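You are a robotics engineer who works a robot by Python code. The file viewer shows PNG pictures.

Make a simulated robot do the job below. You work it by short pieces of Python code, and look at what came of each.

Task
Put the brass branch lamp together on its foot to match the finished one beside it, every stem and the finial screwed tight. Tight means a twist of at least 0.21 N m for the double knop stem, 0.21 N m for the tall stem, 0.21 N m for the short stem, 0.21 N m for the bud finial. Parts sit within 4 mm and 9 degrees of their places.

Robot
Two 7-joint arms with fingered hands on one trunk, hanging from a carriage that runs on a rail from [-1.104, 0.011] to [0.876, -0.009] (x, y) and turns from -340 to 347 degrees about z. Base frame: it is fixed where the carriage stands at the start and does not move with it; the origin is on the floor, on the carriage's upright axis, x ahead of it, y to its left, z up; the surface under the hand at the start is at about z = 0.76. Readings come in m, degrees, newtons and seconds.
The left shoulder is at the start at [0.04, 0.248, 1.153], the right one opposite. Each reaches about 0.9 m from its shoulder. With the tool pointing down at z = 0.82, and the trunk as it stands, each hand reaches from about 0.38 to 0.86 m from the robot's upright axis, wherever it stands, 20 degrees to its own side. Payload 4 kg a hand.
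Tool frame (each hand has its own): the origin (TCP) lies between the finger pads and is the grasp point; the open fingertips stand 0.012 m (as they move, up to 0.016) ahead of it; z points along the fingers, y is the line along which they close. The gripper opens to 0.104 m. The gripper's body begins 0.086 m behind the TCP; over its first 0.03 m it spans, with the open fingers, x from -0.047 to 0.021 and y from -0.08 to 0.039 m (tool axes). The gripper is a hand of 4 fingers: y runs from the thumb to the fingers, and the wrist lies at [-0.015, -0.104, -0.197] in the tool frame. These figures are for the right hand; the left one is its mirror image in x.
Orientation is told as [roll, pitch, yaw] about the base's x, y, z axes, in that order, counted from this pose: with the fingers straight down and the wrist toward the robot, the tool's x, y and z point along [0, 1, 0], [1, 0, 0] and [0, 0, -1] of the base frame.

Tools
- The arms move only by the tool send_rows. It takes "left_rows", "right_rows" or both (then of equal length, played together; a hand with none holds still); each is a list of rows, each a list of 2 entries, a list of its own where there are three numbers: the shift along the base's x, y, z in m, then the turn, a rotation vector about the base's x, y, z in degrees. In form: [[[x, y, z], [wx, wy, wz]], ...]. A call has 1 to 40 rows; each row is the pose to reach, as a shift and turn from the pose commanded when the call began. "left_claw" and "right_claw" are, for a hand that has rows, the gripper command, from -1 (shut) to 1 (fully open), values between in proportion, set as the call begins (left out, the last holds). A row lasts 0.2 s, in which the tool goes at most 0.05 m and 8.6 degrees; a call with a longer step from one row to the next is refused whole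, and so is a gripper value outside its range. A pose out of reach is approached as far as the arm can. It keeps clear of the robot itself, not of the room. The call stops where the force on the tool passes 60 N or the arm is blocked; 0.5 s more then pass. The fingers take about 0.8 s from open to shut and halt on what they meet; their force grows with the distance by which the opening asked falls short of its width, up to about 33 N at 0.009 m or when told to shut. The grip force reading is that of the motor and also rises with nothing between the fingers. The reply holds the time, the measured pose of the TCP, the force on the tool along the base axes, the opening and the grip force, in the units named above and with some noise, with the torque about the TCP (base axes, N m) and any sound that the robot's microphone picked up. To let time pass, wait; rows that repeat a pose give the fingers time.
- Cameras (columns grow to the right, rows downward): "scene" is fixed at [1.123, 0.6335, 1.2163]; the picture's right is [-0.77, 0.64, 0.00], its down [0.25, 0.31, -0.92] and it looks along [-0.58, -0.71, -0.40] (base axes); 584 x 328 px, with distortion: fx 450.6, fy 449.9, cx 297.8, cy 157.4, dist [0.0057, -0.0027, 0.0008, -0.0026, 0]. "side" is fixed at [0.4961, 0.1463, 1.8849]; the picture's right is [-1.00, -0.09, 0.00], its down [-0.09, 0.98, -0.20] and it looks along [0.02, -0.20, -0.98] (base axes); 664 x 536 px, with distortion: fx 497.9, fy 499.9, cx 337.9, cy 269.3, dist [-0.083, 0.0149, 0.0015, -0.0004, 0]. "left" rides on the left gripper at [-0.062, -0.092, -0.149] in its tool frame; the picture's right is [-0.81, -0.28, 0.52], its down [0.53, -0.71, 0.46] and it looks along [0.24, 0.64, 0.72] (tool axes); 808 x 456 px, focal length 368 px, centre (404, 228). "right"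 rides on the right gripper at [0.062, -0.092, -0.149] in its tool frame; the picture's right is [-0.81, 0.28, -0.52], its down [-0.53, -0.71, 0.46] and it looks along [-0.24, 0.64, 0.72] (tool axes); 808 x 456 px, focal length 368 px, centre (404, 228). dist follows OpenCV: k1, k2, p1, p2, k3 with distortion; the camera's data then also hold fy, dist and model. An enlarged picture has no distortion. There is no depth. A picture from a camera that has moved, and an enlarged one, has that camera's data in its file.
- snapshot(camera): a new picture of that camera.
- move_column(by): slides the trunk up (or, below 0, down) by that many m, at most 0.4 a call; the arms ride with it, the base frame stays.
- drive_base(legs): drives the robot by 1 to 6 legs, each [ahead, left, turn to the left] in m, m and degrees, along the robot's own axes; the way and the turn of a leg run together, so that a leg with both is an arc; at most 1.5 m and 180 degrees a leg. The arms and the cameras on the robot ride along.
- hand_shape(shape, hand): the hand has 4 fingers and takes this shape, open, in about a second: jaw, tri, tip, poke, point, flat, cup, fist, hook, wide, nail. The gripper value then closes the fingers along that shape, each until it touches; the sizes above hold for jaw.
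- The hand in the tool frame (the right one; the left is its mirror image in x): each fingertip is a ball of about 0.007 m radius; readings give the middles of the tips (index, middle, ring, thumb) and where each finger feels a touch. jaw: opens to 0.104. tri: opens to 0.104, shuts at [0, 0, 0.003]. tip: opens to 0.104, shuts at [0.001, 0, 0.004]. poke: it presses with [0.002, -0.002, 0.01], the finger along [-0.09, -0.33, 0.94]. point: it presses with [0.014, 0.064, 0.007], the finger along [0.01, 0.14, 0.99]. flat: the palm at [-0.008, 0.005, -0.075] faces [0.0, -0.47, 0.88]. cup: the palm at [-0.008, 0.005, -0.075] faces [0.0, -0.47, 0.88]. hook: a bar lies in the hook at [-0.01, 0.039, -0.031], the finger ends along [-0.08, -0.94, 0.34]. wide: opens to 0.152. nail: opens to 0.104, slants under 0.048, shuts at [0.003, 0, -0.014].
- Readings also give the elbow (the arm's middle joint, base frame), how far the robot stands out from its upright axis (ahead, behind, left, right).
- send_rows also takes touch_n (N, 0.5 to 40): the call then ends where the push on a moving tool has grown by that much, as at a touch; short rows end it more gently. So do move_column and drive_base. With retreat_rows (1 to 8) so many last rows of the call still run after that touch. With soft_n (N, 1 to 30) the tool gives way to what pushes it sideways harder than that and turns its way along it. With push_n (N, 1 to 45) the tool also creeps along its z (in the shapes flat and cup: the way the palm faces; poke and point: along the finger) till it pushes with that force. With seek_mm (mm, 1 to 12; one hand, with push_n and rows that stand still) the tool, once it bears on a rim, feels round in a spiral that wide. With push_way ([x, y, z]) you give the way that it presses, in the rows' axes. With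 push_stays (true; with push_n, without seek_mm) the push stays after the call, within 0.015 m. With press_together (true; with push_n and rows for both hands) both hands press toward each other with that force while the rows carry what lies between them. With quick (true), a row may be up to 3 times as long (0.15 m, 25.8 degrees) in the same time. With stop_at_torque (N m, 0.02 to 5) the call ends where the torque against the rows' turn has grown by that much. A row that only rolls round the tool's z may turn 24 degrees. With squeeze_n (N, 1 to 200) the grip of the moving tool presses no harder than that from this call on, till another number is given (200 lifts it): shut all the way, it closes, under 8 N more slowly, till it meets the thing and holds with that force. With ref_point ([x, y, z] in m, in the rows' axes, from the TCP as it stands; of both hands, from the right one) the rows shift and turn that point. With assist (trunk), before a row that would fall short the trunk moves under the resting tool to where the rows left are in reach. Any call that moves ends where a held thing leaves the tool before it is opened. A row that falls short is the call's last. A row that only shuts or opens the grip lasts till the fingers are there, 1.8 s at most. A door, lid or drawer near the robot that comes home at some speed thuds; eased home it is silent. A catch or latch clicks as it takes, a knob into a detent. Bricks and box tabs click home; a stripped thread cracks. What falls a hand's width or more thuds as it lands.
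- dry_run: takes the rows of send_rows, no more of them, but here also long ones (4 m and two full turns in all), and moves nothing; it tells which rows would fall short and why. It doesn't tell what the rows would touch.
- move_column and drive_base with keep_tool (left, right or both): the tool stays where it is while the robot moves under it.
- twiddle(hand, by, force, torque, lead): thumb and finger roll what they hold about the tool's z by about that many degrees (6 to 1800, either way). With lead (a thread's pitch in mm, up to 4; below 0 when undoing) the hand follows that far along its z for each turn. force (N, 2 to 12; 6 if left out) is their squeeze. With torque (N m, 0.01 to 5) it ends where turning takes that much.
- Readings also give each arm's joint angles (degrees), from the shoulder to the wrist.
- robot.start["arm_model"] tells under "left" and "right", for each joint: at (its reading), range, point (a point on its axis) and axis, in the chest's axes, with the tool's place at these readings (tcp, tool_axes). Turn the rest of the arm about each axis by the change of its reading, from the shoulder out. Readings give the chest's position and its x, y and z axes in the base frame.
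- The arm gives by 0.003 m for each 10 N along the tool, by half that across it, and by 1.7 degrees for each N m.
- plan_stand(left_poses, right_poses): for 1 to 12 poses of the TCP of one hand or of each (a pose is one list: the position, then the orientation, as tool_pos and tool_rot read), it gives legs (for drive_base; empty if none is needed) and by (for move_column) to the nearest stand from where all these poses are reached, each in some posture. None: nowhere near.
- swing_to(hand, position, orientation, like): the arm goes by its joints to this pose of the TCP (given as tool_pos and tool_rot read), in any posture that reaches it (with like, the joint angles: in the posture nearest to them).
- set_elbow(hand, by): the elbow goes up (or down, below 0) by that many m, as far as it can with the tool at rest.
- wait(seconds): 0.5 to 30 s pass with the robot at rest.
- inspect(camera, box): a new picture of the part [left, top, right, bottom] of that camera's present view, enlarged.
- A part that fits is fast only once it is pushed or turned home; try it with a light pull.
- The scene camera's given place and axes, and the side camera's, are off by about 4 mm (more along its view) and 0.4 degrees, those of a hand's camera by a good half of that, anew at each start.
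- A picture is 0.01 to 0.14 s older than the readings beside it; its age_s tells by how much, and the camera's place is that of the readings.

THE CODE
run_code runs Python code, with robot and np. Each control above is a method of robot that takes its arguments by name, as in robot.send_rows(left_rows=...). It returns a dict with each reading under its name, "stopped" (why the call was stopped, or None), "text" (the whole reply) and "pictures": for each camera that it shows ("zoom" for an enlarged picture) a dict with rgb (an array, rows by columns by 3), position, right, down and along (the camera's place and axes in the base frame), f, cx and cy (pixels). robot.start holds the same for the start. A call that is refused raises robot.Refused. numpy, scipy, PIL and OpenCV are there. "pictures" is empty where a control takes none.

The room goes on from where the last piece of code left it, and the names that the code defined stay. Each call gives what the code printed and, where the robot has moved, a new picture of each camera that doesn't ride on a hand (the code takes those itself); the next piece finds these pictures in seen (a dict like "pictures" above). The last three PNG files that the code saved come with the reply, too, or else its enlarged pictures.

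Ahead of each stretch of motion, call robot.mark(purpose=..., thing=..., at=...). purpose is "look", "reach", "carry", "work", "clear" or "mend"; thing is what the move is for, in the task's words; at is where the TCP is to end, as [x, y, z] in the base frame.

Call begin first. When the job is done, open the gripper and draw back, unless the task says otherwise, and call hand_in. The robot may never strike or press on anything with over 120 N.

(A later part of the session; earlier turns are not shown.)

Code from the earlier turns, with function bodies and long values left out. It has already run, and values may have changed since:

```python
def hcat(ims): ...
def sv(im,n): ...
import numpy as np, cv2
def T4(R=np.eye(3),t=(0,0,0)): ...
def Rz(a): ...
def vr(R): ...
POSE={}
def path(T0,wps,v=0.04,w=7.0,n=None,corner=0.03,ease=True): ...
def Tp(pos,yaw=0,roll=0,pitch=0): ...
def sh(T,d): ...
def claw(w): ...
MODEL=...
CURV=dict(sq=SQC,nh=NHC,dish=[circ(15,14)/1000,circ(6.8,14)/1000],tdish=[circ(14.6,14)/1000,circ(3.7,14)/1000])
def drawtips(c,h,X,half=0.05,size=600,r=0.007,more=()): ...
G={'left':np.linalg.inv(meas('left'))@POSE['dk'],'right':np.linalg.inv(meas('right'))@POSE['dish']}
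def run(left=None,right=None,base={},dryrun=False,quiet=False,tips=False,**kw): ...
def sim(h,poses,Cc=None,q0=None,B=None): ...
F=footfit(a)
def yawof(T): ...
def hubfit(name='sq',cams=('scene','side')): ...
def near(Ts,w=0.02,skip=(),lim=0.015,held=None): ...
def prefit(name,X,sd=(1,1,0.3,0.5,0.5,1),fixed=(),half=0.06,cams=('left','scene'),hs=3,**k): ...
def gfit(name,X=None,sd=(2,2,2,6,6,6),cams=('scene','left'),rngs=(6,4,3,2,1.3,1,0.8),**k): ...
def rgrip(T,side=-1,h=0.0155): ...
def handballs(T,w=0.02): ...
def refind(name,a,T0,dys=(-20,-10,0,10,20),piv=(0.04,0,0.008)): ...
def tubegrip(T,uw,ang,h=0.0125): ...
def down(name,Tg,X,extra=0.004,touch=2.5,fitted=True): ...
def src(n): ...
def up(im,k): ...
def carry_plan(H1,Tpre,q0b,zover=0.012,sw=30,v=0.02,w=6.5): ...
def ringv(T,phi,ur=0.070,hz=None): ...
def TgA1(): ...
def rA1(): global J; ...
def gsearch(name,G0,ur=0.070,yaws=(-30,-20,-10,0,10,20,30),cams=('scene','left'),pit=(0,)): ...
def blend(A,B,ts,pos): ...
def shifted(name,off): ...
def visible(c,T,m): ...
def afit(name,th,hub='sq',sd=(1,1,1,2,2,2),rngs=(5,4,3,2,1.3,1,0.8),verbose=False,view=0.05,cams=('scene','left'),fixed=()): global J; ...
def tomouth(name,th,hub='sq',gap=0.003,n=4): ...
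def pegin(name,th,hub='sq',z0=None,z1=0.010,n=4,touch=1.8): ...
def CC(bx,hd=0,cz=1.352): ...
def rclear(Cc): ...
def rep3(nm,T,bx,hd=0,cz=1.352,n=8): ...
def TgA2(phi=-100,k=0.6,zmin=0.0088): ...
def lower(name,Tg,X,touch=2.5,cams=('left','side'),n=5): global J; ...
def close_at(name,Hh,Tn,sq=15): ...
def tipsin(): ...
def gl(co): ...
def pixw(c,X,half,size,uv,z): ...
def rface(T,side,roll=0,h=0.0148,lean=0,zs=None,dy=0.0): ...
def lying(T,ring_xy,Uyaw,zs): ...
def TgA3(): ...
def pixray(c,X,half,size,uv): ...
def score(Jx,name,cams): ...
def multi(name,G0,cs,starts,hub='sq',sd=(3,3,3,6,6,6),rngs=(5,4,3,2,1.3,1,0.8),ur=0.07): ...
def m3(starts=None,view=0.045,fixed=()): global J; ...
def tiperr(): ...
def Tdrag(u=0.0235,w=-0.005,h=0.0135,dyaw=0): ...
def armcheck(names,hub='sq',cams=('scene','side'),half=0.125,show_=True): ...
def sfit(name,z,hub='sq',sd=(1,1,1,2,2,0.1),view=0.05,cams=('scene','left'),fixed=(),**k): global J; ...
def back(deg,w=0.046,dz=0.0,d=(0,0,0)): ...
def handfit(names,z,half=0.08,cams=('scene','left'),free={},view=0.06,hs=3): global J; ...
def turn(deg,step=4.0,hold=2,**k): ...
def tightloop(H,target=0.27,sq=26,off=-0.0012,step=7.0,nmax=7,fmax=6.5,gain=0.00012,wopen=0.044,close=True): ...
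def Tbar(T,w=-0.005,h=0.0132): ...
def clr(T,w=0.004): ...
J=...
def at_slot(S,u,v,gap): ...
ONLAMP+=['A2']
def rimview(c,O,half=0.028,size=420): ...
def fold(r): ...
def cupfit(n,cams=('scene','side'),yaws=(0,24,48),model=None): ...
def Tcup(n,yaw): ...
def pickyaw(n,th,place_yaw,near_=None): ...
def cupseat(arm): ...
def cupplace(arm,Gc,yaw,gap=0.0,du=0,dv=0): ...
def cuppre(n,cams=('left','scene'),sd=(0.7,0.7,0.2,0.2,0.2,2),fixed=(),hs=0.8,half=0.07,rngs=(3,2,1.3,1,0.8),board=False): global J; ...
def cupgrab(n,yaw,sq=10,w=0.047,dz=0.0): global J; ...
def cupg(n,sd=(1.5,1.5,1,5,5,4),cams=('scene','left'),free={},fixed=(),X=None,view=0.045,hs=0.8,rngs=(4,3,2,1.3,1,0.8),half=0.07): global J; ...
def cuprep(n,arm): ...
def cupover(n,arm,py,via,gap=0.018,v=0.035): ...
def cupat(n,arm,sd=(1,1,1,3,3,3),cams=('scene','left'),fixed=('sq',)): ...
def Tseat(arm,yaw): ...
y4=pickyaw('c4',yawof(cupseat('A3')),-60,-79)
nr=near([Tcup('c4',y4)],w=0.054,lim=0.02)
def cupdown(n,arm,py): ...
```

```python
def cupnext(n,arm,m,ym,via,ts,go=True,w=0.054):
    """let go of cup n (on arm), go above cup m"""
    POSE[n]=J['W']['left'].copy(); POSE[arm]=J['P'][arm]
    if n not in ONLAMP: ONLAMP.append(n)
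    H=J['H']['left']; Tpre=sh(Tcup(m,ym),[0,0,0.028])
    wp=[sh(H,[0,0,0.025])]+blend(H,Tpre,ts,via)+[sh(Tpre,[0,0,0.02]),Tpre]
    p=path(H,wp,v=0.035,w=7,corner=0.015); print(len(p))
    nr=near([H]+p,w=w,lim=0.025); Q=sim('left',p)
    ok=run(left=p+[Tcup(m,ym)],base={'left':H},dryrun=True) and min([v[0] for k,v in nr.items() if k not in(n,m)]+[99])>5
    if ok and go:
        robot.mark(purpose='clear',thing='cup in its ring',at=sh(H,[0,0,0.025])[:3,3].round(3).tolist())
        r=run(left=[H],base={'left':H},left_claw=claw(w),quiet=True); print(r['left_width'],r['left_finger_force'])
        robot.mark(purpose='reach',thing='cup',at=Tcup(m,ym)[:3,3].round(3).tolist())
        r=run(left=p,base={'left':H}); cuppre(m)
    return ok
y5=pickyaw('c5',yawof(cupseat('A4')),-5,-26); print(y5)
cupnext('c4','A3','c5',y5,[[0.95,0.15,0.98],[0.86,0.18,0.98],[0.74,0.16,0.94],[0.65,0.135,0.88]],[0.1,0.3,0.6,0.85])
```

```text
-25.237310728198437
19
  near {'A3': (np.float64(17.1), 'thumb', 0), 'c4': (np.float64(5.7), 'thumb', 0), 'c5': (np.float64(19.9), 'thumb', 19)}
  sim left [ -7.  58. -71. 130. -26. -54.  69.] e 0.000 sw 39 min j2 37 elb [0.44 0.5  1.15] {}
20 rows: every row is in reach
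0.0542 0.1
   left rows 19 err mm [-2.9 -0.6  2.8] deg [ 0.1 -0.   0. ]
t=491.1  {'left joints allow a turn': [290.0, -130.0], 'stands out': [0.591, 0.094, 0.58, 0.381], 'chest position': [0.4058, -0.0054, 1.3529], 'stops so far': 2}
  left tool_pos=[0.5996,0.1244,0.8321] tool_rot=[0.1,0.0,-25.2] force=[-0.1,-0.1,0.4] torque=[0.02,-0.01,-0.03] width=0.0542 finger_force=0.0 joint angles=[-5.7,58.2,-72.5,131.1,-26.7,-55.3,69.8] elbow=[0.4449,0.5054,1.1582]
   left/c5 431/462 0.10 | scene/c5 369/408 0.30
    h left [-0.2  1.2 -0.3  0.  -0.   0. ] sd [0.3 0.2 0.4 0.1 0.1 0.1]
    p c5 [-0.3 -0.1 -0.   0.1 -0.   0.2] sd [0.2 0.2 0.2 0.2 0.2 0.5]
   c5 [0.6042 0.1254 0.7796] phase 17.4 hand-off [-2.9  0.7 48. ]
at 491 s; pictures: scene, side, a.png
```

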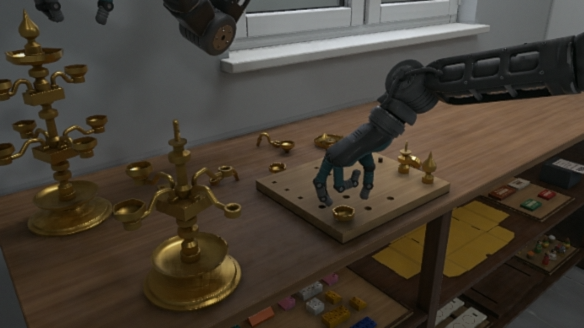

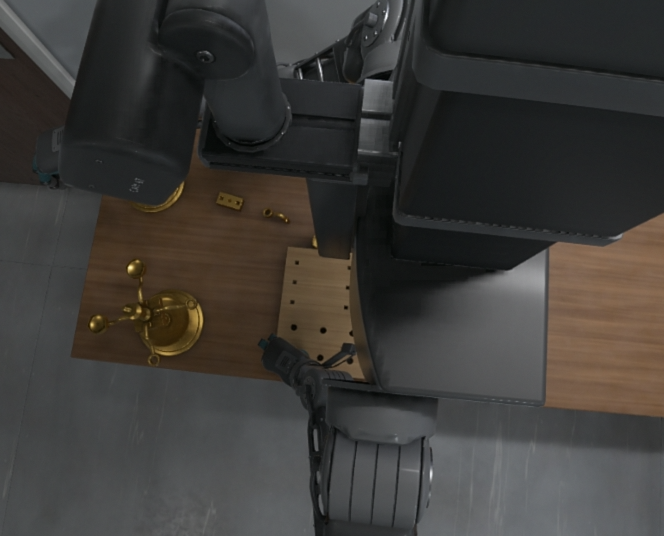

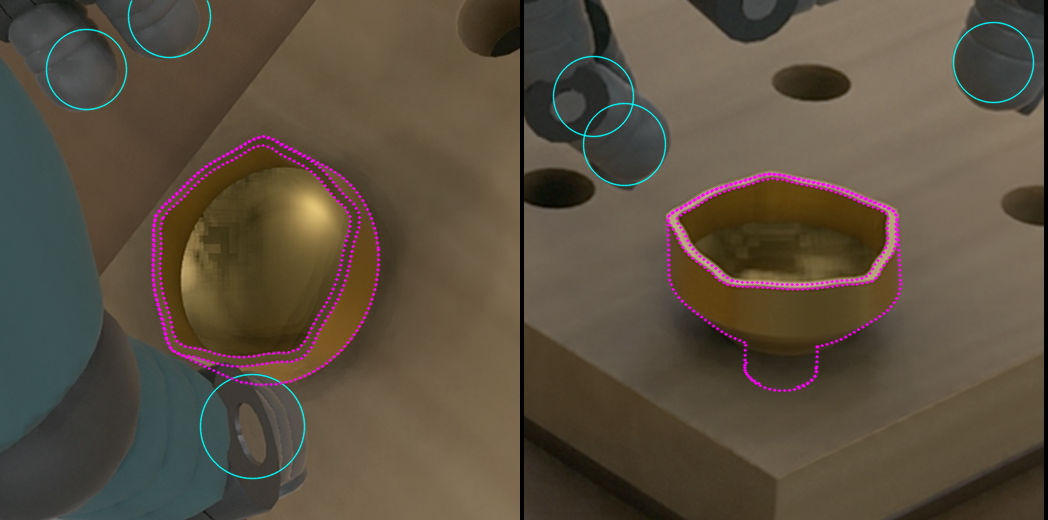

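```python
y5=pickyaw('c5',yawof(cupseat('A4')),-5,-26); print(y5)
nr=near([Tcup('c5',y5)],w=0.054,lim=0.02)
cupgrab('c5',y5)
```

```text
-25.00253154363712
  near {'c5': (np.float64(6.0), 'thumb', 0), 'board': (np.float64(5.0), 'index', 0)}
   left/c5 315/454 0.09 | scene/c5 282/409 0.24
    h left [-0.2  0.9 -0.3  0.  -0.  -0. ] sd [0.3 0.2 0.4 0.1 0.1 0.1]
    p c5 [ 0.  -0.1  0.  -0.  -0.   0.2] sd [0.1 0.1 0.1 0.1 0.1 0.5]
   c5 [0.6042 0.1253 0.7796] phase 17.6 hand-off [ 1.4  0.4 14.6]
  err [ 0.7  0.8 -2.8] None
   scene/left 238/405 0.28 | left/left 228/456 0.10
    h left [-0.7  1.4 -0.9  0.  -0.  -0. ] sd [0.6 0.5 0.6 0.1 0.1 0.1]
    g left [-1.5  1.1 -1.3  1.1 -0.1 -0.9] sd [0.4 0.2 0.5 0.5 0.4 0.8]
   c5 rel F [-283.3   47.2   22.7] tilt [-0.3 -0.8]
   in-hand change: deg [0.7 0.9 0.9] tips [[-8.6, 21.4, 3.8], [7.8, 20.8, 4.2], [0.1, -27.4, 3.4]] touch [[-8.1, 15.6, 3.1], [7.7, 15.4, 3.7], None, [-0.5, -21.2, 2.8]] 9.9
   tips in part [[12.4, -22.0, 15.3], [22.9, -9.4, 14.7], [-18.2, 16.9, 15.1]] part yaw 17.1
at 494 s; pictures: scene, side, a.png
```

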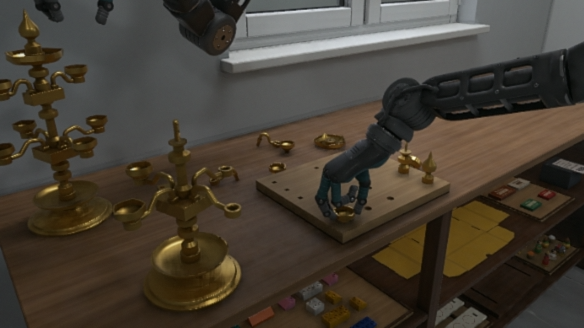

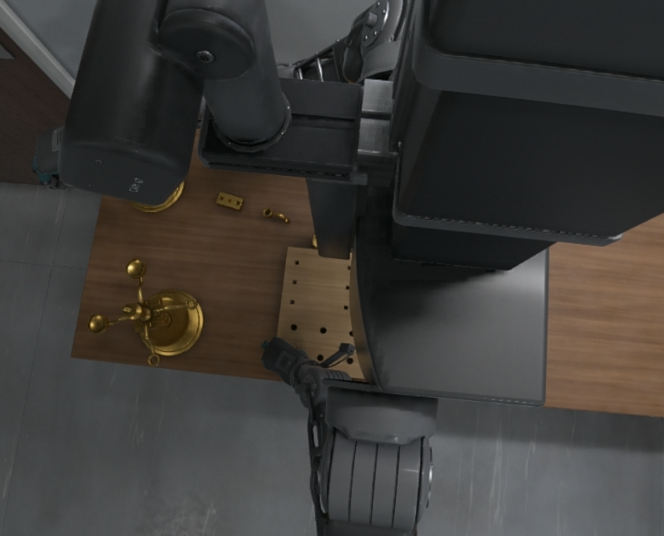

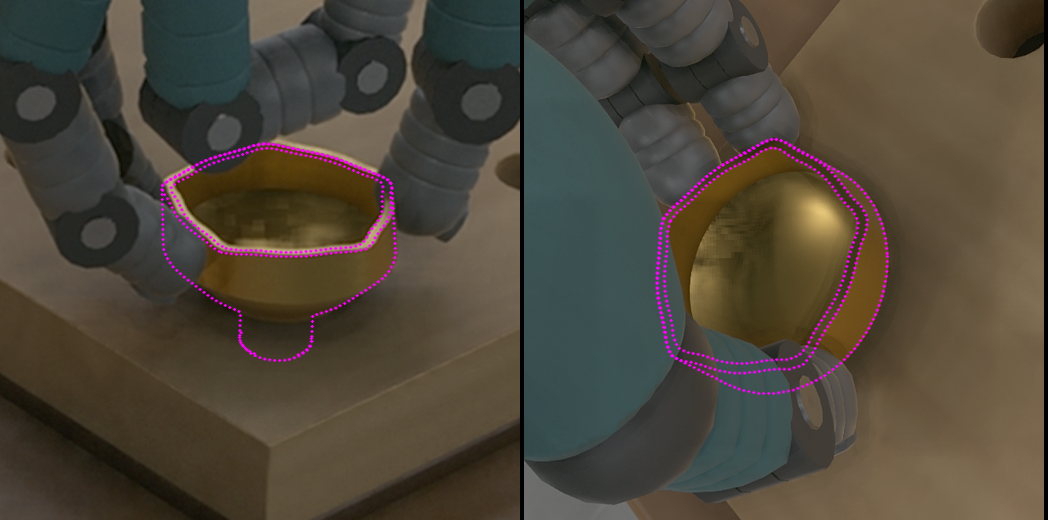

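```python
cupover('c5','A4',-5,[[0.65,0.135,0.89],[0.74,0.155,0.965],[0.82,0.163,0.982]])
```

```text
14
  near {'A4': (np.float64(8.0), 'held', 11)}
  sim left [ 20.  55. -52. 125.  15. -64.  63.] e 0.000 sw 65 min j2 55 elb [0.54 0.49 1.16] {}
14 rows: every row is in reach
   scene/left 239/404 0.18 | scene/A4 294/368 0.13 | scene/sq 254/407 0.21 | left/left 162/454 0.05 | left/A4 249/333 0.15 | left/sq 255/463 0.30
    h left [ 1.3 -0.2  0.8 -0.1 -0.1  0.1] sd [0.3 0.2 0.4 0.1 0.1 0.1]
    g left [ 0.9 -0.3  0.   0.7  0.6  0.8] sd [0.3 0.1 0.4 0.4 0.3 0.9]
    p A4 [ 0.  -0.7 -0.  -0.7 -0.  -0.1] sd [0.2 0.2 0.1 0.2 0.4 0.2]
   c5 rel F [-32.3  87.  177.3] tilt [-0.9  3.7]
   in-hand change: deg [ 0.9  0.1 -0.9] tips [[-7.5, 21.1, 3.8], [8.5, 21.7, 3.6], [1.0, -24.5, 2.3]] touch [[-7.2, 16.4, 4.0], [7.6, 17.1, 2.9], None, [0.2, -20.9, 2.9]] 10.5
   tips in part [[11.6, -20.8, 15.7], [22.9, -9.4, 15.6], [-16.2, 16.3, 15.8]] part yaw 37.9
   peg tip in ring frame [ 0.5  0.8 10.9] tilt [-1.1 -1. ] spout 0.7
at 497 s; pictures: scene, side, a.png
```

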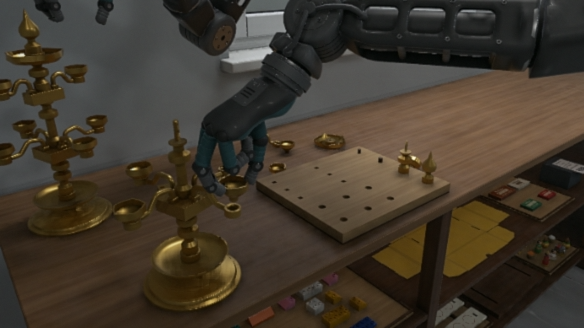

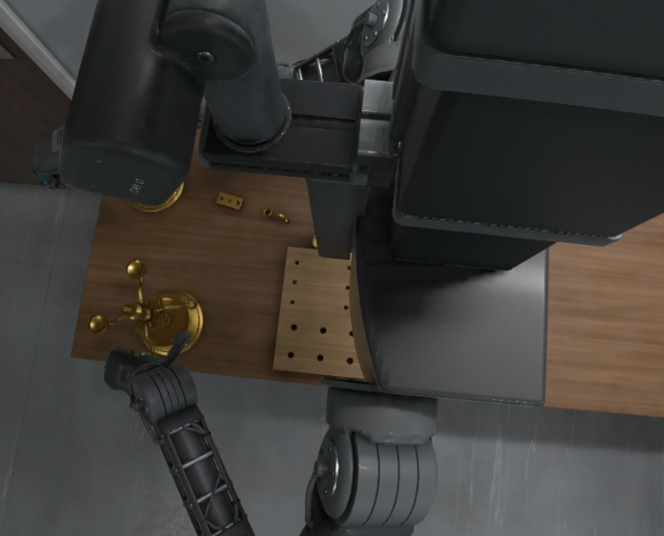

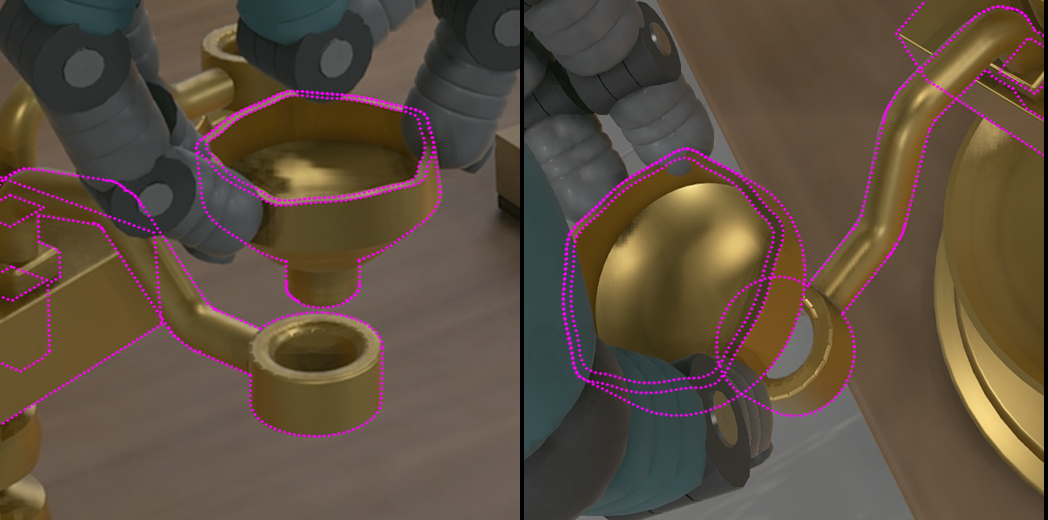

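```python
r=cupdown('c5','A4',-5)
```

```text
[ 0.6 -0.6 -9.3] [-0.7 -1.3 -0.6]
   left rows 7 err mm [ 0.9 -0.2  0.3] deg [0.2 0.1 0. ]
t=499.0  {'left joints allow a turn': [230.0, -70.0], 'stands out': [0.591, 0.094, 0.574, 0.381], 'chest position': [0.4068, -0.0041, 1.3529], 'stops so far': 2}
  left tool_pos=[0.8559,0.1642,0.9356] tool_rot=[-5.0,-4.0,-5.0] force=[-0.1,0.1,0.0] torque=[0.01,0.05,0.02] width=0.0306 finger_force=9.7 joint angles=[18.0,54.0,-52.4,123.6,12.4,-61.1,63.4] elbow=[0.5358,0.4907,1.159]
   scene/left 202/407 0.29 | scene/A4 115/368 0.12 | scene/sq 212/407 0.26 | left/left 181/454 0.15 | left/A4 240/340 0.15 | left/sq 258/459 0.20
    h left [ 1.   1.1 -1.  -0.  -0.1  0.2] sd [0.3 0.2 0.4 0.1 0.1 0.1]
    g left [ 0.3  0.6  0.2  2.1 -0.5  0.6] sd [0.3 0.2 0.4 0.5 0.5 1. ]
    p A4 [ 0.3  0.3  0.2 -0.6  0.4 -0.4] sd [0.2 0.2 0.2 0.2 0.5 0.2]
   c5 rel F [-29.1  87.2 155.5] tilt [-1.3  2.3]
   in-hand change: deg [ 1.1  1.9 -0.5] tips [[-7.5, 21.1, 3.8], [9.5, 20.3, 3.9], [-0.9, -25.4, 2.5]] touch [[-7.0, 16.8, 4.1], [7.7, 15.6, 3.4], None, [0.1, -20.0, 3.1]] 9.7
   tips in part [[11.2, -21.1, 16.1], [22.3, -8.2, 15.1], [-18.2, 15.5, 15.0]] part yaw 38.0
   peg tip in ring frame [  1.5  -1.3 -10.6] tilt [-2.7  0.4] spout 1.0
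at 501 s; pictures: scene, side, a.png
```

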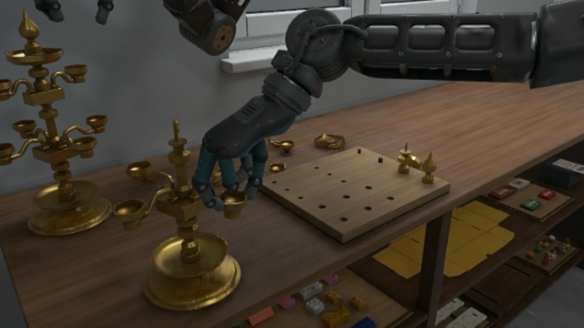

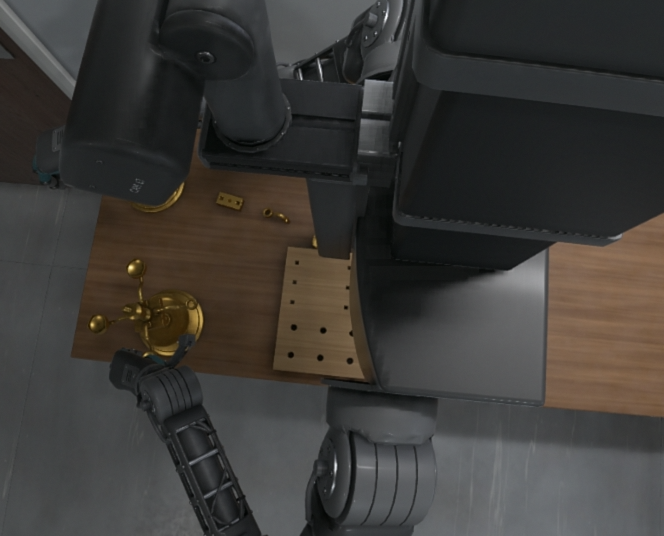

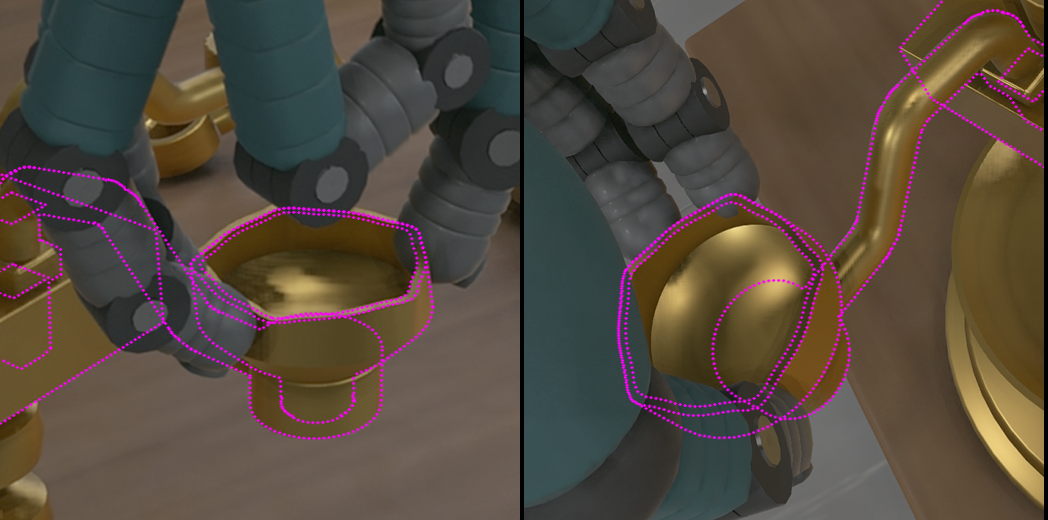

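```python
T_,cs=cupfit('c2',cams=('scene',)); 
print(yawof(POSE['board']), np.round(POSE['c2'][:3,3],4), yawof(POSE['c2'])%72)
for py in (-70,-80,-90,-100,-110): print(py,pickyaw('c2',yawof(cupseat('A1')),py,0))
for y in (-20,-10,0,10,20): print(y); near([Tcup('c2',y)],w=0.052,lim=0.02)
cupnext('c5','A4','c2',-5,[[0.80,0.155,0.985],[0.72,0.08,0.96],[0.63,-0.03,0.91],[0.58,-0.11,0.87]],[0.1,0.3,0.6,0.85],go=False)
sv(hcat([drawtips(cs[0],'left',POSE['c2'][:3,3]+[0,0,0.008],0.04,size=520,more=[(MODEL['c2'],T_,CURV['c2'])])]),'a.png')
```

```text
c2 score 145 phase 31.8 [ 0.5635 -0.134   0.7662]
-0.36695985125529895 [ 0.5636 -0.1342  0.7662] 26.847901468330516
-70 -26.36450463076045
-80 35.63549536923955
-90 25.63549536923955
-100 15.63549536923955
-110 5.63549536923955
-20
  near {'c2': (np.float64(5.0), 'thumb', 0), 'board': (np.float64(1.1), 'thumb', 0)}
-10
  near {'c2': (np.float64(4.8), 'thumb', 0), 'board': (np.float64(6.7), 'thumb', 0)}
0
  near {'c2': (np.float64(5.0), 'thumb', 0), 'board': (np.float64(3.3), 'middle', 0)}
10
  near {'c2': (np.float64(5.5), 'thumb', 0), 'board': (np.float64(-2.8), 'middle', 0)}
20
  near {'c2': (np.float64(5.7), 'thumb', 0), 'board': (np.float64(-6.8), 'middle', 0)}
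20
  near {'A4': (np.float64(16.8), 'thumb', 0), 'c2': (np.float64(19.8), 'thumb', 20), 'c5': (np.float64(4.5), 'thumb', 0), 'board': (np.float64(23.0), 'middle', 20)}
  sim left [  1.   5. -88.  97. -36. -88.  84.] e 0.000 sw 1 min j2 5 elb [0.45 0.24 1.03] {}
21 rows: every row is in reach
at 504 s; pictures: scene, side, a.png
```

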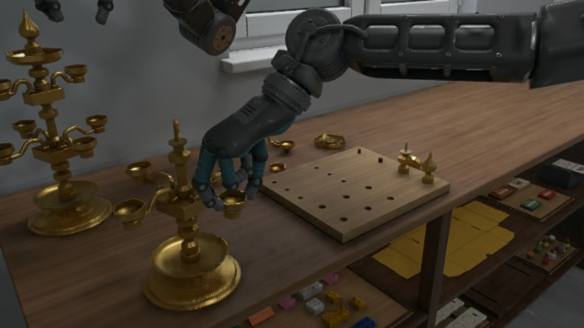

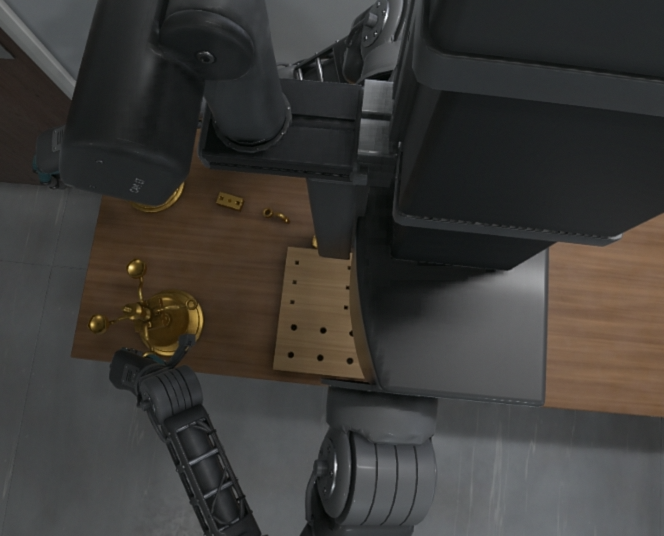

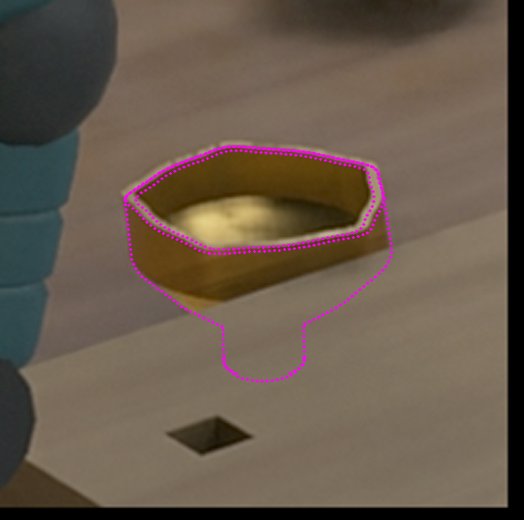

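```python
POSE['c2']=T_
cupnext('c5','A4','c2',-7,[[0.80,0.155,0.985],[0.72,0.08,0.96],[0.63,-0.03,0.91],[0.58,-0.11,0.87]],[0.1,0.3,0.6,0.85],w=0.052)
```

```text
20
  near {'A4': (np.float64(16.0), 'thumb', 0), 'c2': (np.float64(19.4), 'thumb', 20), 'c5': (np.float64(3.5), 'thumb', 0), 'board': (np.float64(23.5), 'middle', 20)}
  sim left [  1.   6. -88.  98. -36. -87.  83.] e 0.000 sw 1 min j2 6 elb [0.46 0.25 1.03] {}
21 rows: every row is in reach
0.0519 0.1
   left rows 20 err mm [-0.2  0.   1.7] deg [-0.1 -0.1 -0.4]
t=512.1  {'left joints allow a turn': [220.0, -40.0], 'stands out': [0.591, 0.094, 0.319, 0.381], 'chest position': [0.4066, -0.0043, 1.3538], 'stops so far': 2}
  left tool_pos=[0.5613,-0.1345,0.8176] tool_rot=[-0.1,-0.1,-7.4] force=[0.0,1.3,-0.1] torque=[-0.03,0.03,0.0] width=0.0522 finger_force=0.1 joint angles=[1.0,6.2,-88.9,99.0,-35.7,-87.6,82.2] elbow=[0.4568,0.2439,1.0262]
   left/c2 395/464 0.15 | scene/c2 326/393 0.41
    h left [-0.8  1.1 -0.9  0.   0.  -0. ] sd [0.3 0.3 0.4 0.1 0.1 0.1]
    p c2 [-0.1 -0.5  0.1  0.1 -0.  -1.1] sd [0.2 0.3 0.2 0.2 0.2 0.6]
   c2 [ 0.5633 -0.1346  0.7663] phase 30.8 hand-off [-0.8  1.7 46.2]
at 512 s; pictures: scene, side, a.png
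```

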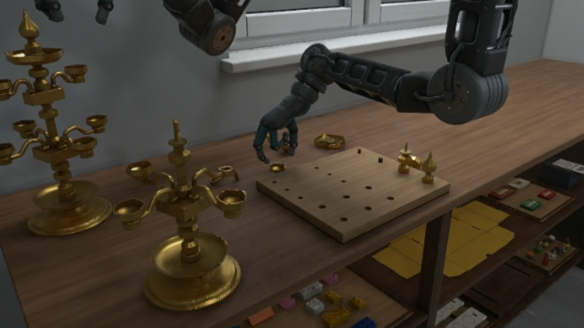

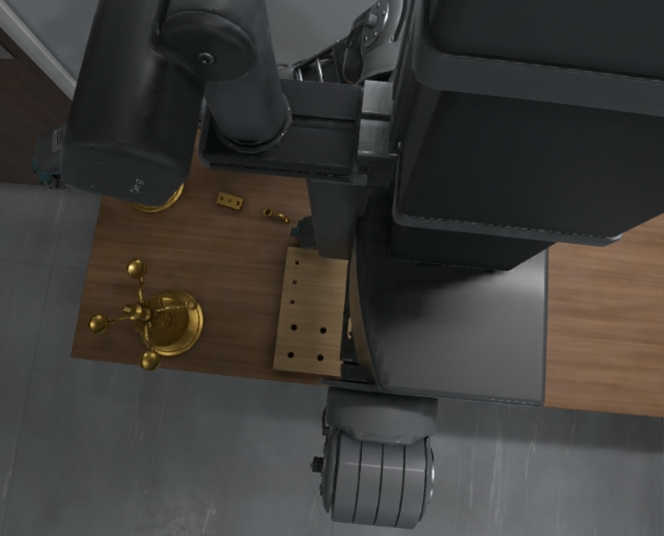

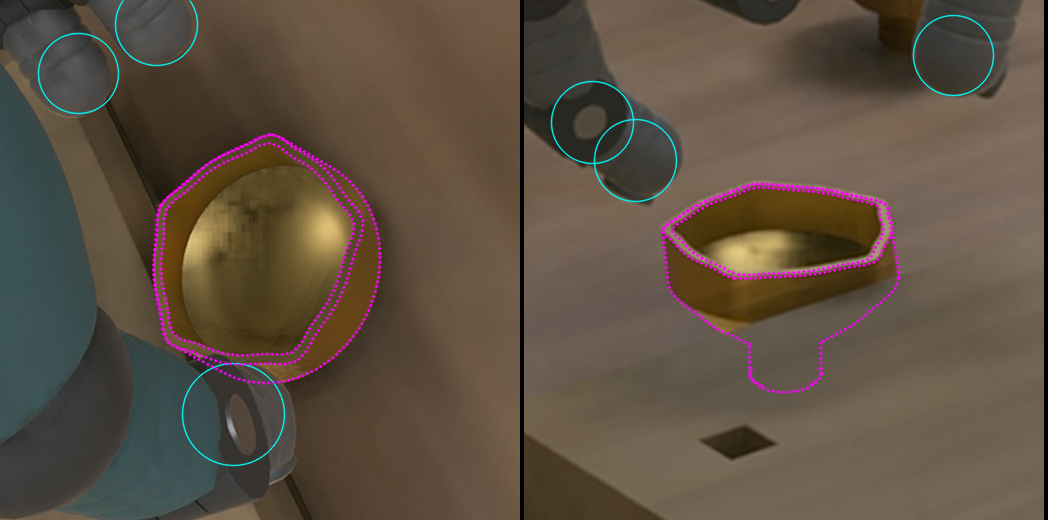

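```python
nr=near([Tcup('c2',-8)],w=0.052,lim=0.02)
cupgrab('c2',-8)
```

```text
near {'c2': (np.float64(5.0), 'thumb', 0), 'board': (np.float64(8.2), 'thumb', 0)}
   left/c2 276/455 0.10 | scene/c2 326/394 0.47
    h left [ 0.4  2.1  0.2  0.   0.  -0. ] sd [0.3 0.2 0.5 0.1 0.1 0.1]
    p c2 [-0.1 -0.1 -0.   0.  -0.   0. ] sd [0.2 0.2 0.1 0.1 0.1 0.6]
   c2 [ 0.5633 -0.1347  0.7662] phase 30.8 hand-off [ 1.4 -1.2 16.1]
  err [ 0.6 -1.1 -1.3] None
   scene/left 249/389 0.34 | left/left 195/451 0.12
    h left [-0.3  0.4 -0.3  0.  -0.  -0. ] sd [0.6 0.6 0.6 0.1 0.1 0.1]
    g left [1.  0.  0.3 2.2 0.5 0.9] sd [0.4 0.2 0.5 0.5 0.3 1.1]
   c2 rel F [-323.8 -212.8    9.8] tilt [ 1.8 -1.9]
   in-hand change: deg [ 1.8  1.4 -0.9] tips [[-8.3, 22.7, 4.5], [8.8, 23.1, 4.2], [-0.6, -24.8, 3.7]] touch [[-8.0, 17.7, 3.8], [6.8, 18.2, 4.0], None, [-1.3, -18.8, 2.9]] 8.0
   tips in part [[11.7, -21.1, 13.5], [22.9, -8.2, 13.4], [-19.9, 15.2, 12.7]] part yaw 31.9
at 515 s; pictures: scene, side, a.png
```

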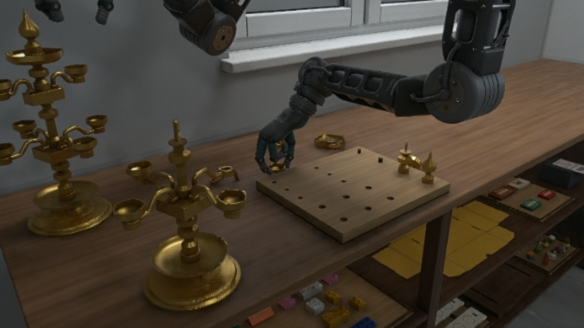

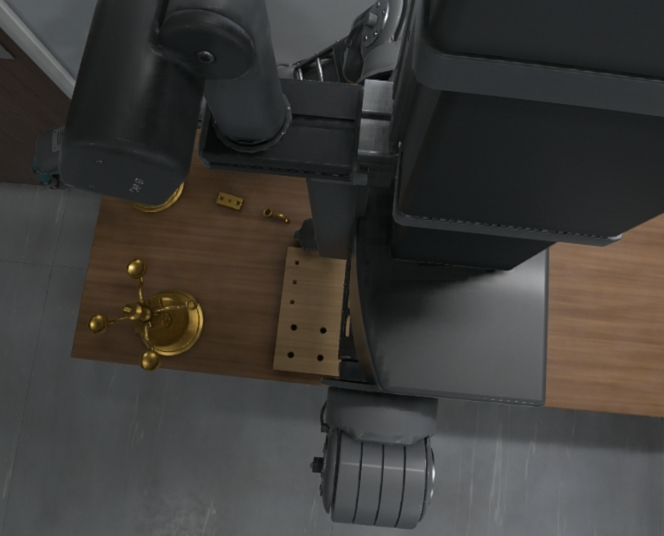

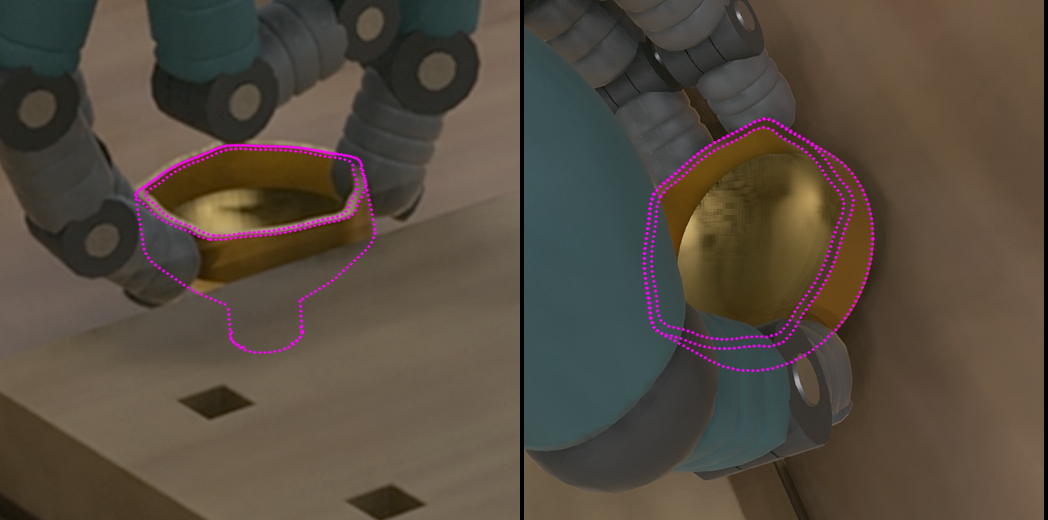

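```python
cupover('c2','A1',-56,[[0.60,-0.11,0.88],[0.68,-0.04,0.95],[0.76,0.02,0.982]])
```

```text
16
  near {'A1': (np.float64(8.1), 'held', 13)}
  sim left [ 34.  51. -71. 125.  32. -47.  19.] e 0.000 sw 68 min j2 6 elb [0.59 0.47 1.17] {}
16 rows: every row is in reach
   scene/left 278/383 0.33 | scene/A1 293/347 0.23 | scene/sq 214/348 0.25 | left/left 184/455 0.10 | left/A1 43/326 0.07 | left/sq 134/499 0.16
    h left [-0.2  1.3 -1.   0.  -0.1 -0.1] sd [0.4 0.2 0.4 0.1 0.1 0.1]
    g left [-0.6  0.1 -0.3 -1.1 -0.7  0.5] sd [0.3 0.2 0.5 0.3 0.3 1. ]
    p A1 [-0.5  1.  -0.1 -0.   0.8 -0.3] sd [0.1 0.3 0.2 0.6 0.3 0.3]
   c2 rel F [-88.9 -31.1 172. ] tilt [-6.8  1.9]
   in-hand change: deg [-1.2 -0.4 -0.4] tips [[-9.0, 22.6, 4.1], [7.7, 22.7, 4.8], [-0.6, -24.8, 3.7]] touch [[-7.4, 17.4, 4.5], [7.2, 17.6, 3.9], None, [-0.6, -19.0, 2.2]] 10.2
   tips in part [[11.8, -21.9, 13.7], [22.6, -9.2, 12.7], [-19.1, 15.1, 13.5]] part yaw -16.7
   peg tip in ring frame [-0.   1.6  5.2] tilt [ 0.8 -1.5] spout 0.6
at 519 s; pictures: scene, side, a.png
```

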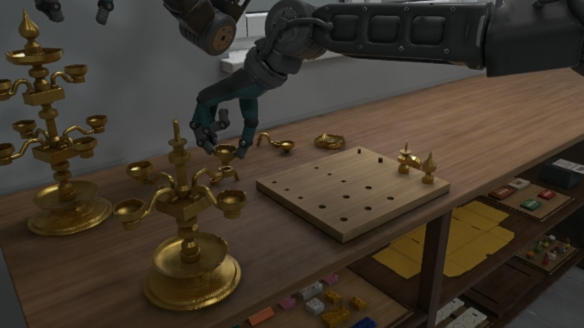

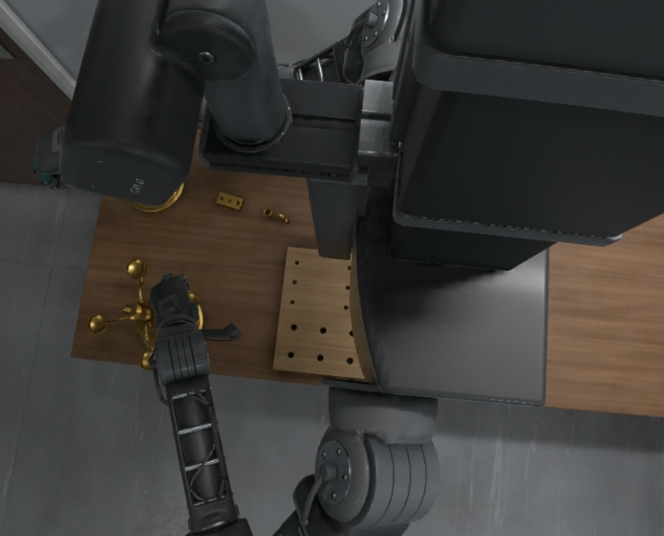

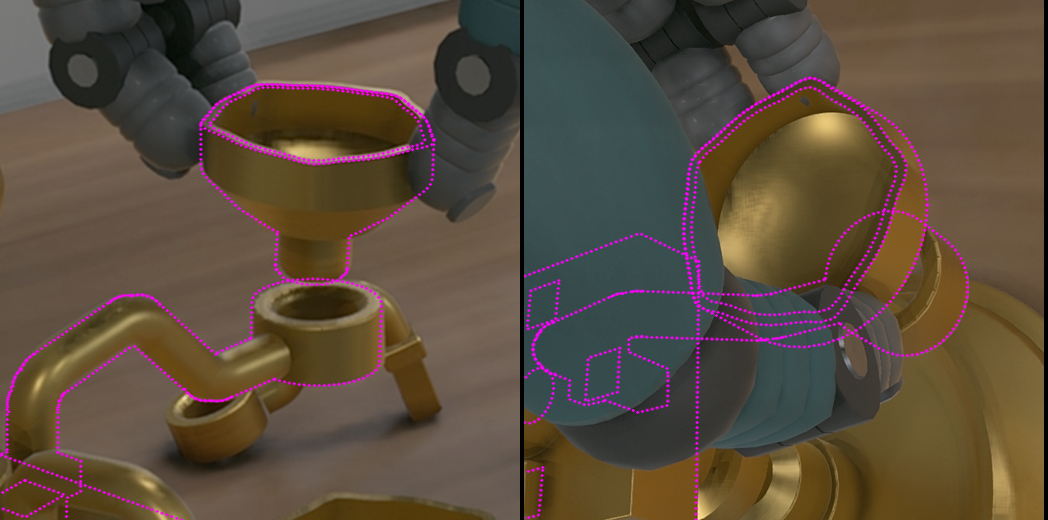

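```python
r=cupdown('c2','A1',-56)
```

```text
[ 0.4  0.9 -3.7] [ 1.2  1.2 -0.5]
   left rows 7 err mm [ 0.8 -0.5  0.4] deg [-0.3  0.2  0.1]
t=521.1  {'left joints allow a turn': [210.0, -130.0], 'stands out': [0.591, 0.094, 0.549, 0.381], 'chest position': [0.4054, -0.0051, 1.3537], 'stops so far': 2}
  left tool_pos=[0.7966,0.0469,0.9345] tool_rot=[2.9,-4.4,-57.4] force=[-0.6,-0.3,-0.6] torque=[0.01,-0.03,0.03] width=0.0308 finger_force=9.8 joint angles=[34.5,49.5,-71.7,122.8,33.3,-47.0,17.1] elbow=[0.5905,0.4686,1.1671]
   scene/left 249/386 0.29 | scene/A1 277/347 0.23 | scene/sq 211/344 0.24 | left/left 177/456 0.10 | left/A1 25/327 0.11 | left/sq 129/497 0.12
    h left [ 0.1  0.2  0.9  0.  -0.2 -0.1] sd [0.4 0.2 0.4 0.1 0.1 0.1]
    g left [-0.2  0.1  0.3  0.1  0.1  0.2] sd [0.4 0.2 0.5 0.3 0.4 1. ]
    p A1 [ 0.1  0.4 -0.1  0.3  0.2  0.2] sd [0.2 0.3 0.2 0.5 0.3 0.3]
   c2 rel F [-87.  -30.2 157.8] tilt [-5.6  1. ]
   in-hand change: deg [ 0.1  0.1 -0.2] tips [[-9.0, 22.6, 4.1], [7.7, 22.7, 4.8], [-0.6, -24.8, 3.7]] touch [[-8.0, 17.4, 4.1], [7.1, 18.3, 4.3], None, [-1.1, -18.7, 2.8]] 9.8
   tips in part [[11.9, -22.0, 13.4], [22.8, -9.4, 12.4], [-18.8, 15.0, 13.1]] part yaw -17.1
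   peg tip in ring frame [-0.5  0.7 -9.1] tilt [ 0.  -0.5] spout 0.1
at 521 s; pictures: scene, side, a.png
```

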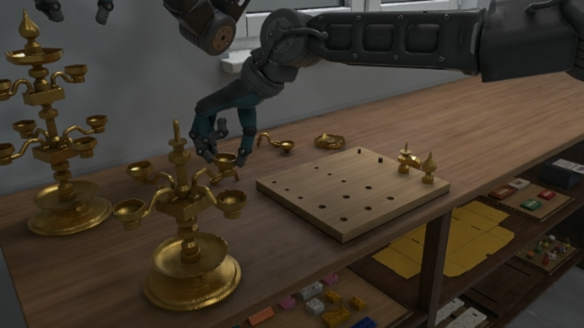

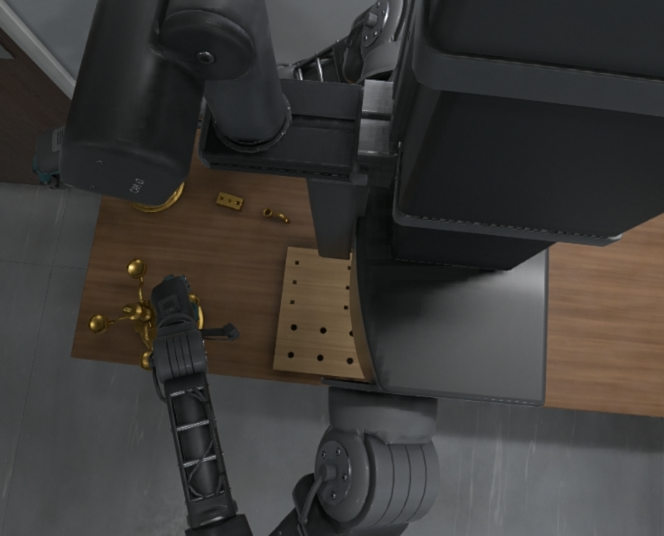

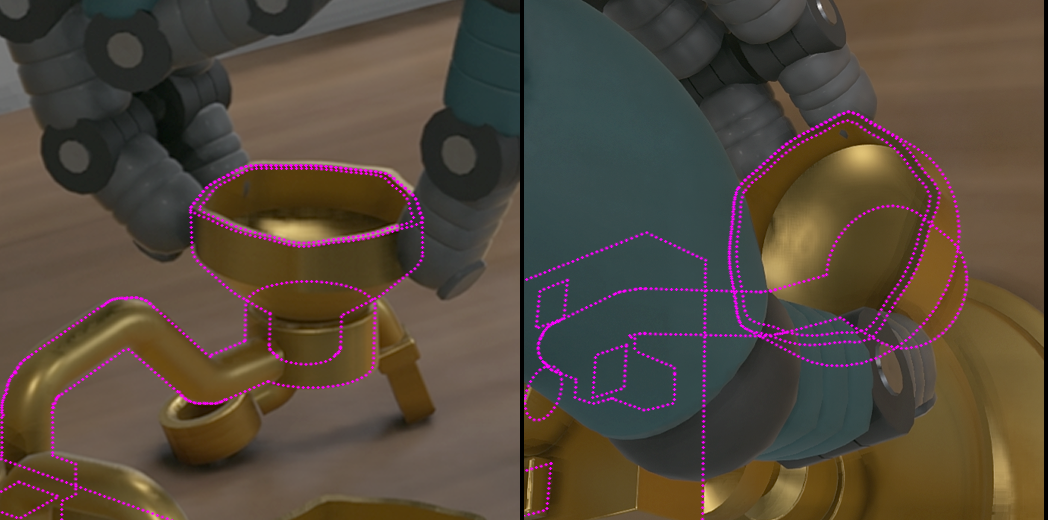

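```python
X=np.vstack(MODEL['nh']); print(X.min(0),X.max(0),len(MODEL['nh']),'yaw nh',yawof(POSE['nh']),'sq',yawof(POSE['sq']))
```

```text
[-0.0288 -0.0138  0.    ] [0.0288 0.0138 0.02  ] 1 yaw nh -11.797036415258193 sq 18.40893818515535
at 521 s; pictures: none, as the robot has not moved
```

```python
POSE['c2']=cupseat('A1')@T4(Rz(yawof(J['W']['left'])-yawof(cupseat('A1')))); ONLAMP.append('c2')
T2,cs=hubfit('nh'); print(np.round(T2[:3,3],4),np.round(POSE['nh'][:3,3],4))
def Tnh(): return Tp(POSE['nh'][:3,3]+[0,0,0.0145],yawof(POSE['nh'])-90)
H=J['H']['left']; Tg=Tnh(); Tpre=sh(Tg,[0,0,0.03])
wp=[sh(H,[0,0,0.025])]+blend(H,Tpre,[0.15,0.5,0.85],[[0.785,0.0,0.965],[0.78,-0.09,0.93],[0.785,-0.18,0.86]])+[sh(Tpre,[0,0,0.02]),Tpre]
p=path(H,wp,v=0.035,w=7,corner=0.015); print(len(p)); nr=near([H]+p+[Tg],w=0.05,lim=0.025); Q=sim('left',p+[Tg])
run(left=p+[Tg],base={'left':H},dryrun=True)
Tpl=Tp(F+[0,0,0.2344+0.0145],-70); rep3('place',Tpl,0.405)
```

```text
fit ['108/237 med 0.64', '241/242 med 0.61'] sd [0.12 0.13 0.22 0.61 0.64 0.37]
  hub rel F [ -99.7 -292.2    0.3] yaw -11.7 tilt [-0.4 -1.5]
[ 0.7873 -0.2141  0.7565] [ 0.7869 -0.2143  0.7562]
14
  near {'A1': (np.float64(16.5), 'thumb', 0), 'c2': (np.float64(2.7), 'thumb', 0), 'nh': (np.float64(10.4), 'thumb', 15)}
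  sim left [ 42.  -9. -85.  46.  79. -42. -59.] e 0.000 sw 56 min j2 -9 elb [0.66 0.16 1.12] {'table': (0.029, 'knuckle', 14), 'ref': (0.035, 'cuff', 14)}
15 rows: every row is in reach
place bx 0.405 hd 0 cz 1.352 right {'wall': (0.069, 'elbow')}
      [  27.   30.  -36.  107. -121.   76.  153.] sw 42 elb [0.6  0.39 1.11] {}
      [ 26.  29. -35. 107.  58. -78. -28.] sw 40 elb [0.6  0.39 1.1 ] {}
at 521 s; pictures: scene, side, 2048_zoom.png, 2049_zoom.png, 2050_zoom.png
```

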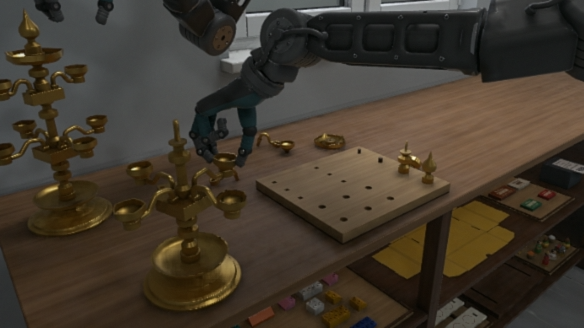

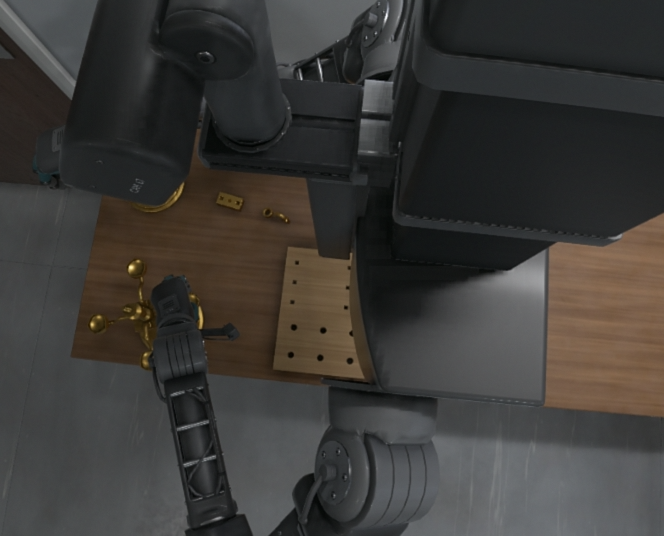

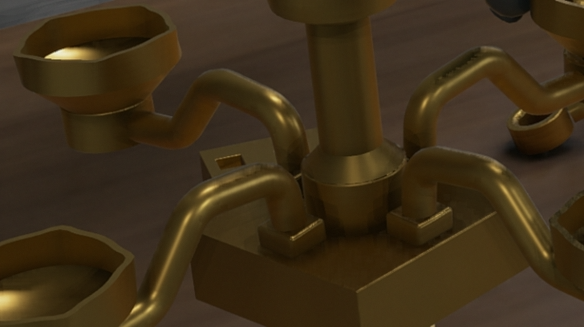

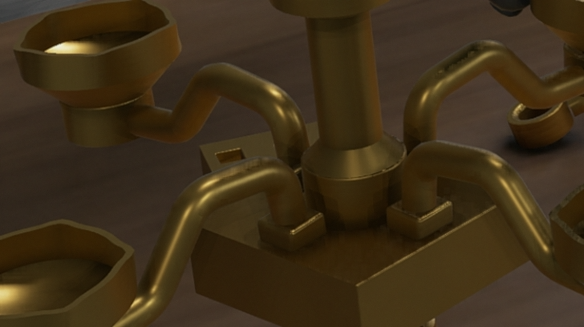

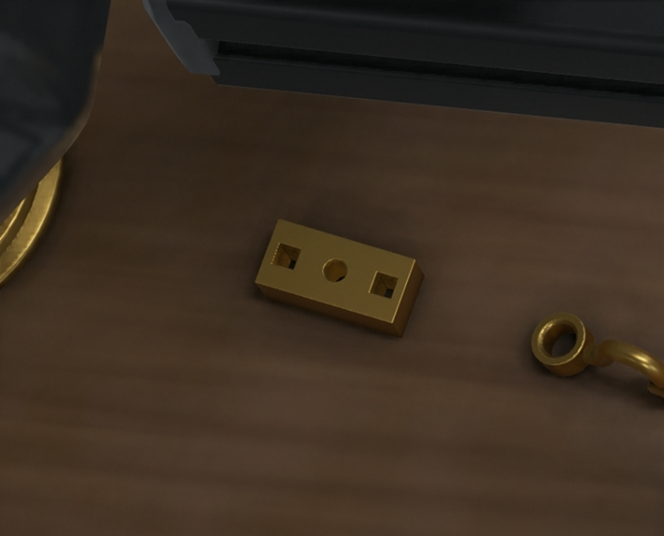

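```python
robot.mark(purpose='clear',thing='cup in its ring',at=sh(H,[0,0,0.025])[:3,3].round(3).tolist())
r=run(left=[H],base={'left':H},left_claw=claw(0.052),quiet=True); print(r['left_width'],r['left_finger_force'])
robot.mark(purpose='reach',thing='narrow hub',at=Tg[:3,3].round(3).tolist())
r=run(left=p,base={'left':H})
J=prefit('nh',POSE['nh'][:3,3]+[0,0,0.01],sd=(1,1,0.2,0.2,0.2,1),cams=('left','side'))
print(np.round(POSE['nh'][:3,3],4),yawof(POSE['nh']),np.round((J['H']['left']-Tnh())[:3,3]*1000,1))
```

```text
0.0514 0.0
   left rows 14 err mm [-0.6  1.1  0.8] deg [0.1 0.2 0.1]
t=525.6  {'left joints allow a turn': [30.0, -80.0], 'stands out': [0.591, 0.094, 0.309, 0.381], 'chest position': [0.4053, -0.005, 1.3532], 'stops so far': 2}
  left tool_pos=[0.7843,-0.2137,0.8058] tool_rot=[-0.2,0.1,-101.7] force=[-0.1,0.0,0.2] torque=[0.01,0.01,0.01] width=0.0519 finger_force=0.1 joint angles=[43.8,-5.1,-84.8,57.0,74.1,-45.3,-49.4] elbow=[0.6722,0.1818,1.1225]
   left/nh 265/356 0.08 | side/nh 232/356 0.21
    h left [ 0.1 -1.  -1.1  0.   0.  -0. ] sd [0.2 0.4 0.6 0.1 0.1 0.1]
    p nh [-0.  -0.1  0.   0.  -0.1 -0.4] sd [0.1 0.1 0.2 0.2 0.2 0.2]
[ 0.7869 -0.2144  0.7562] -12.150860770020824 [-0.5  0.1 29.7]
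at 526 s; pictures: scene, side, a.png
```

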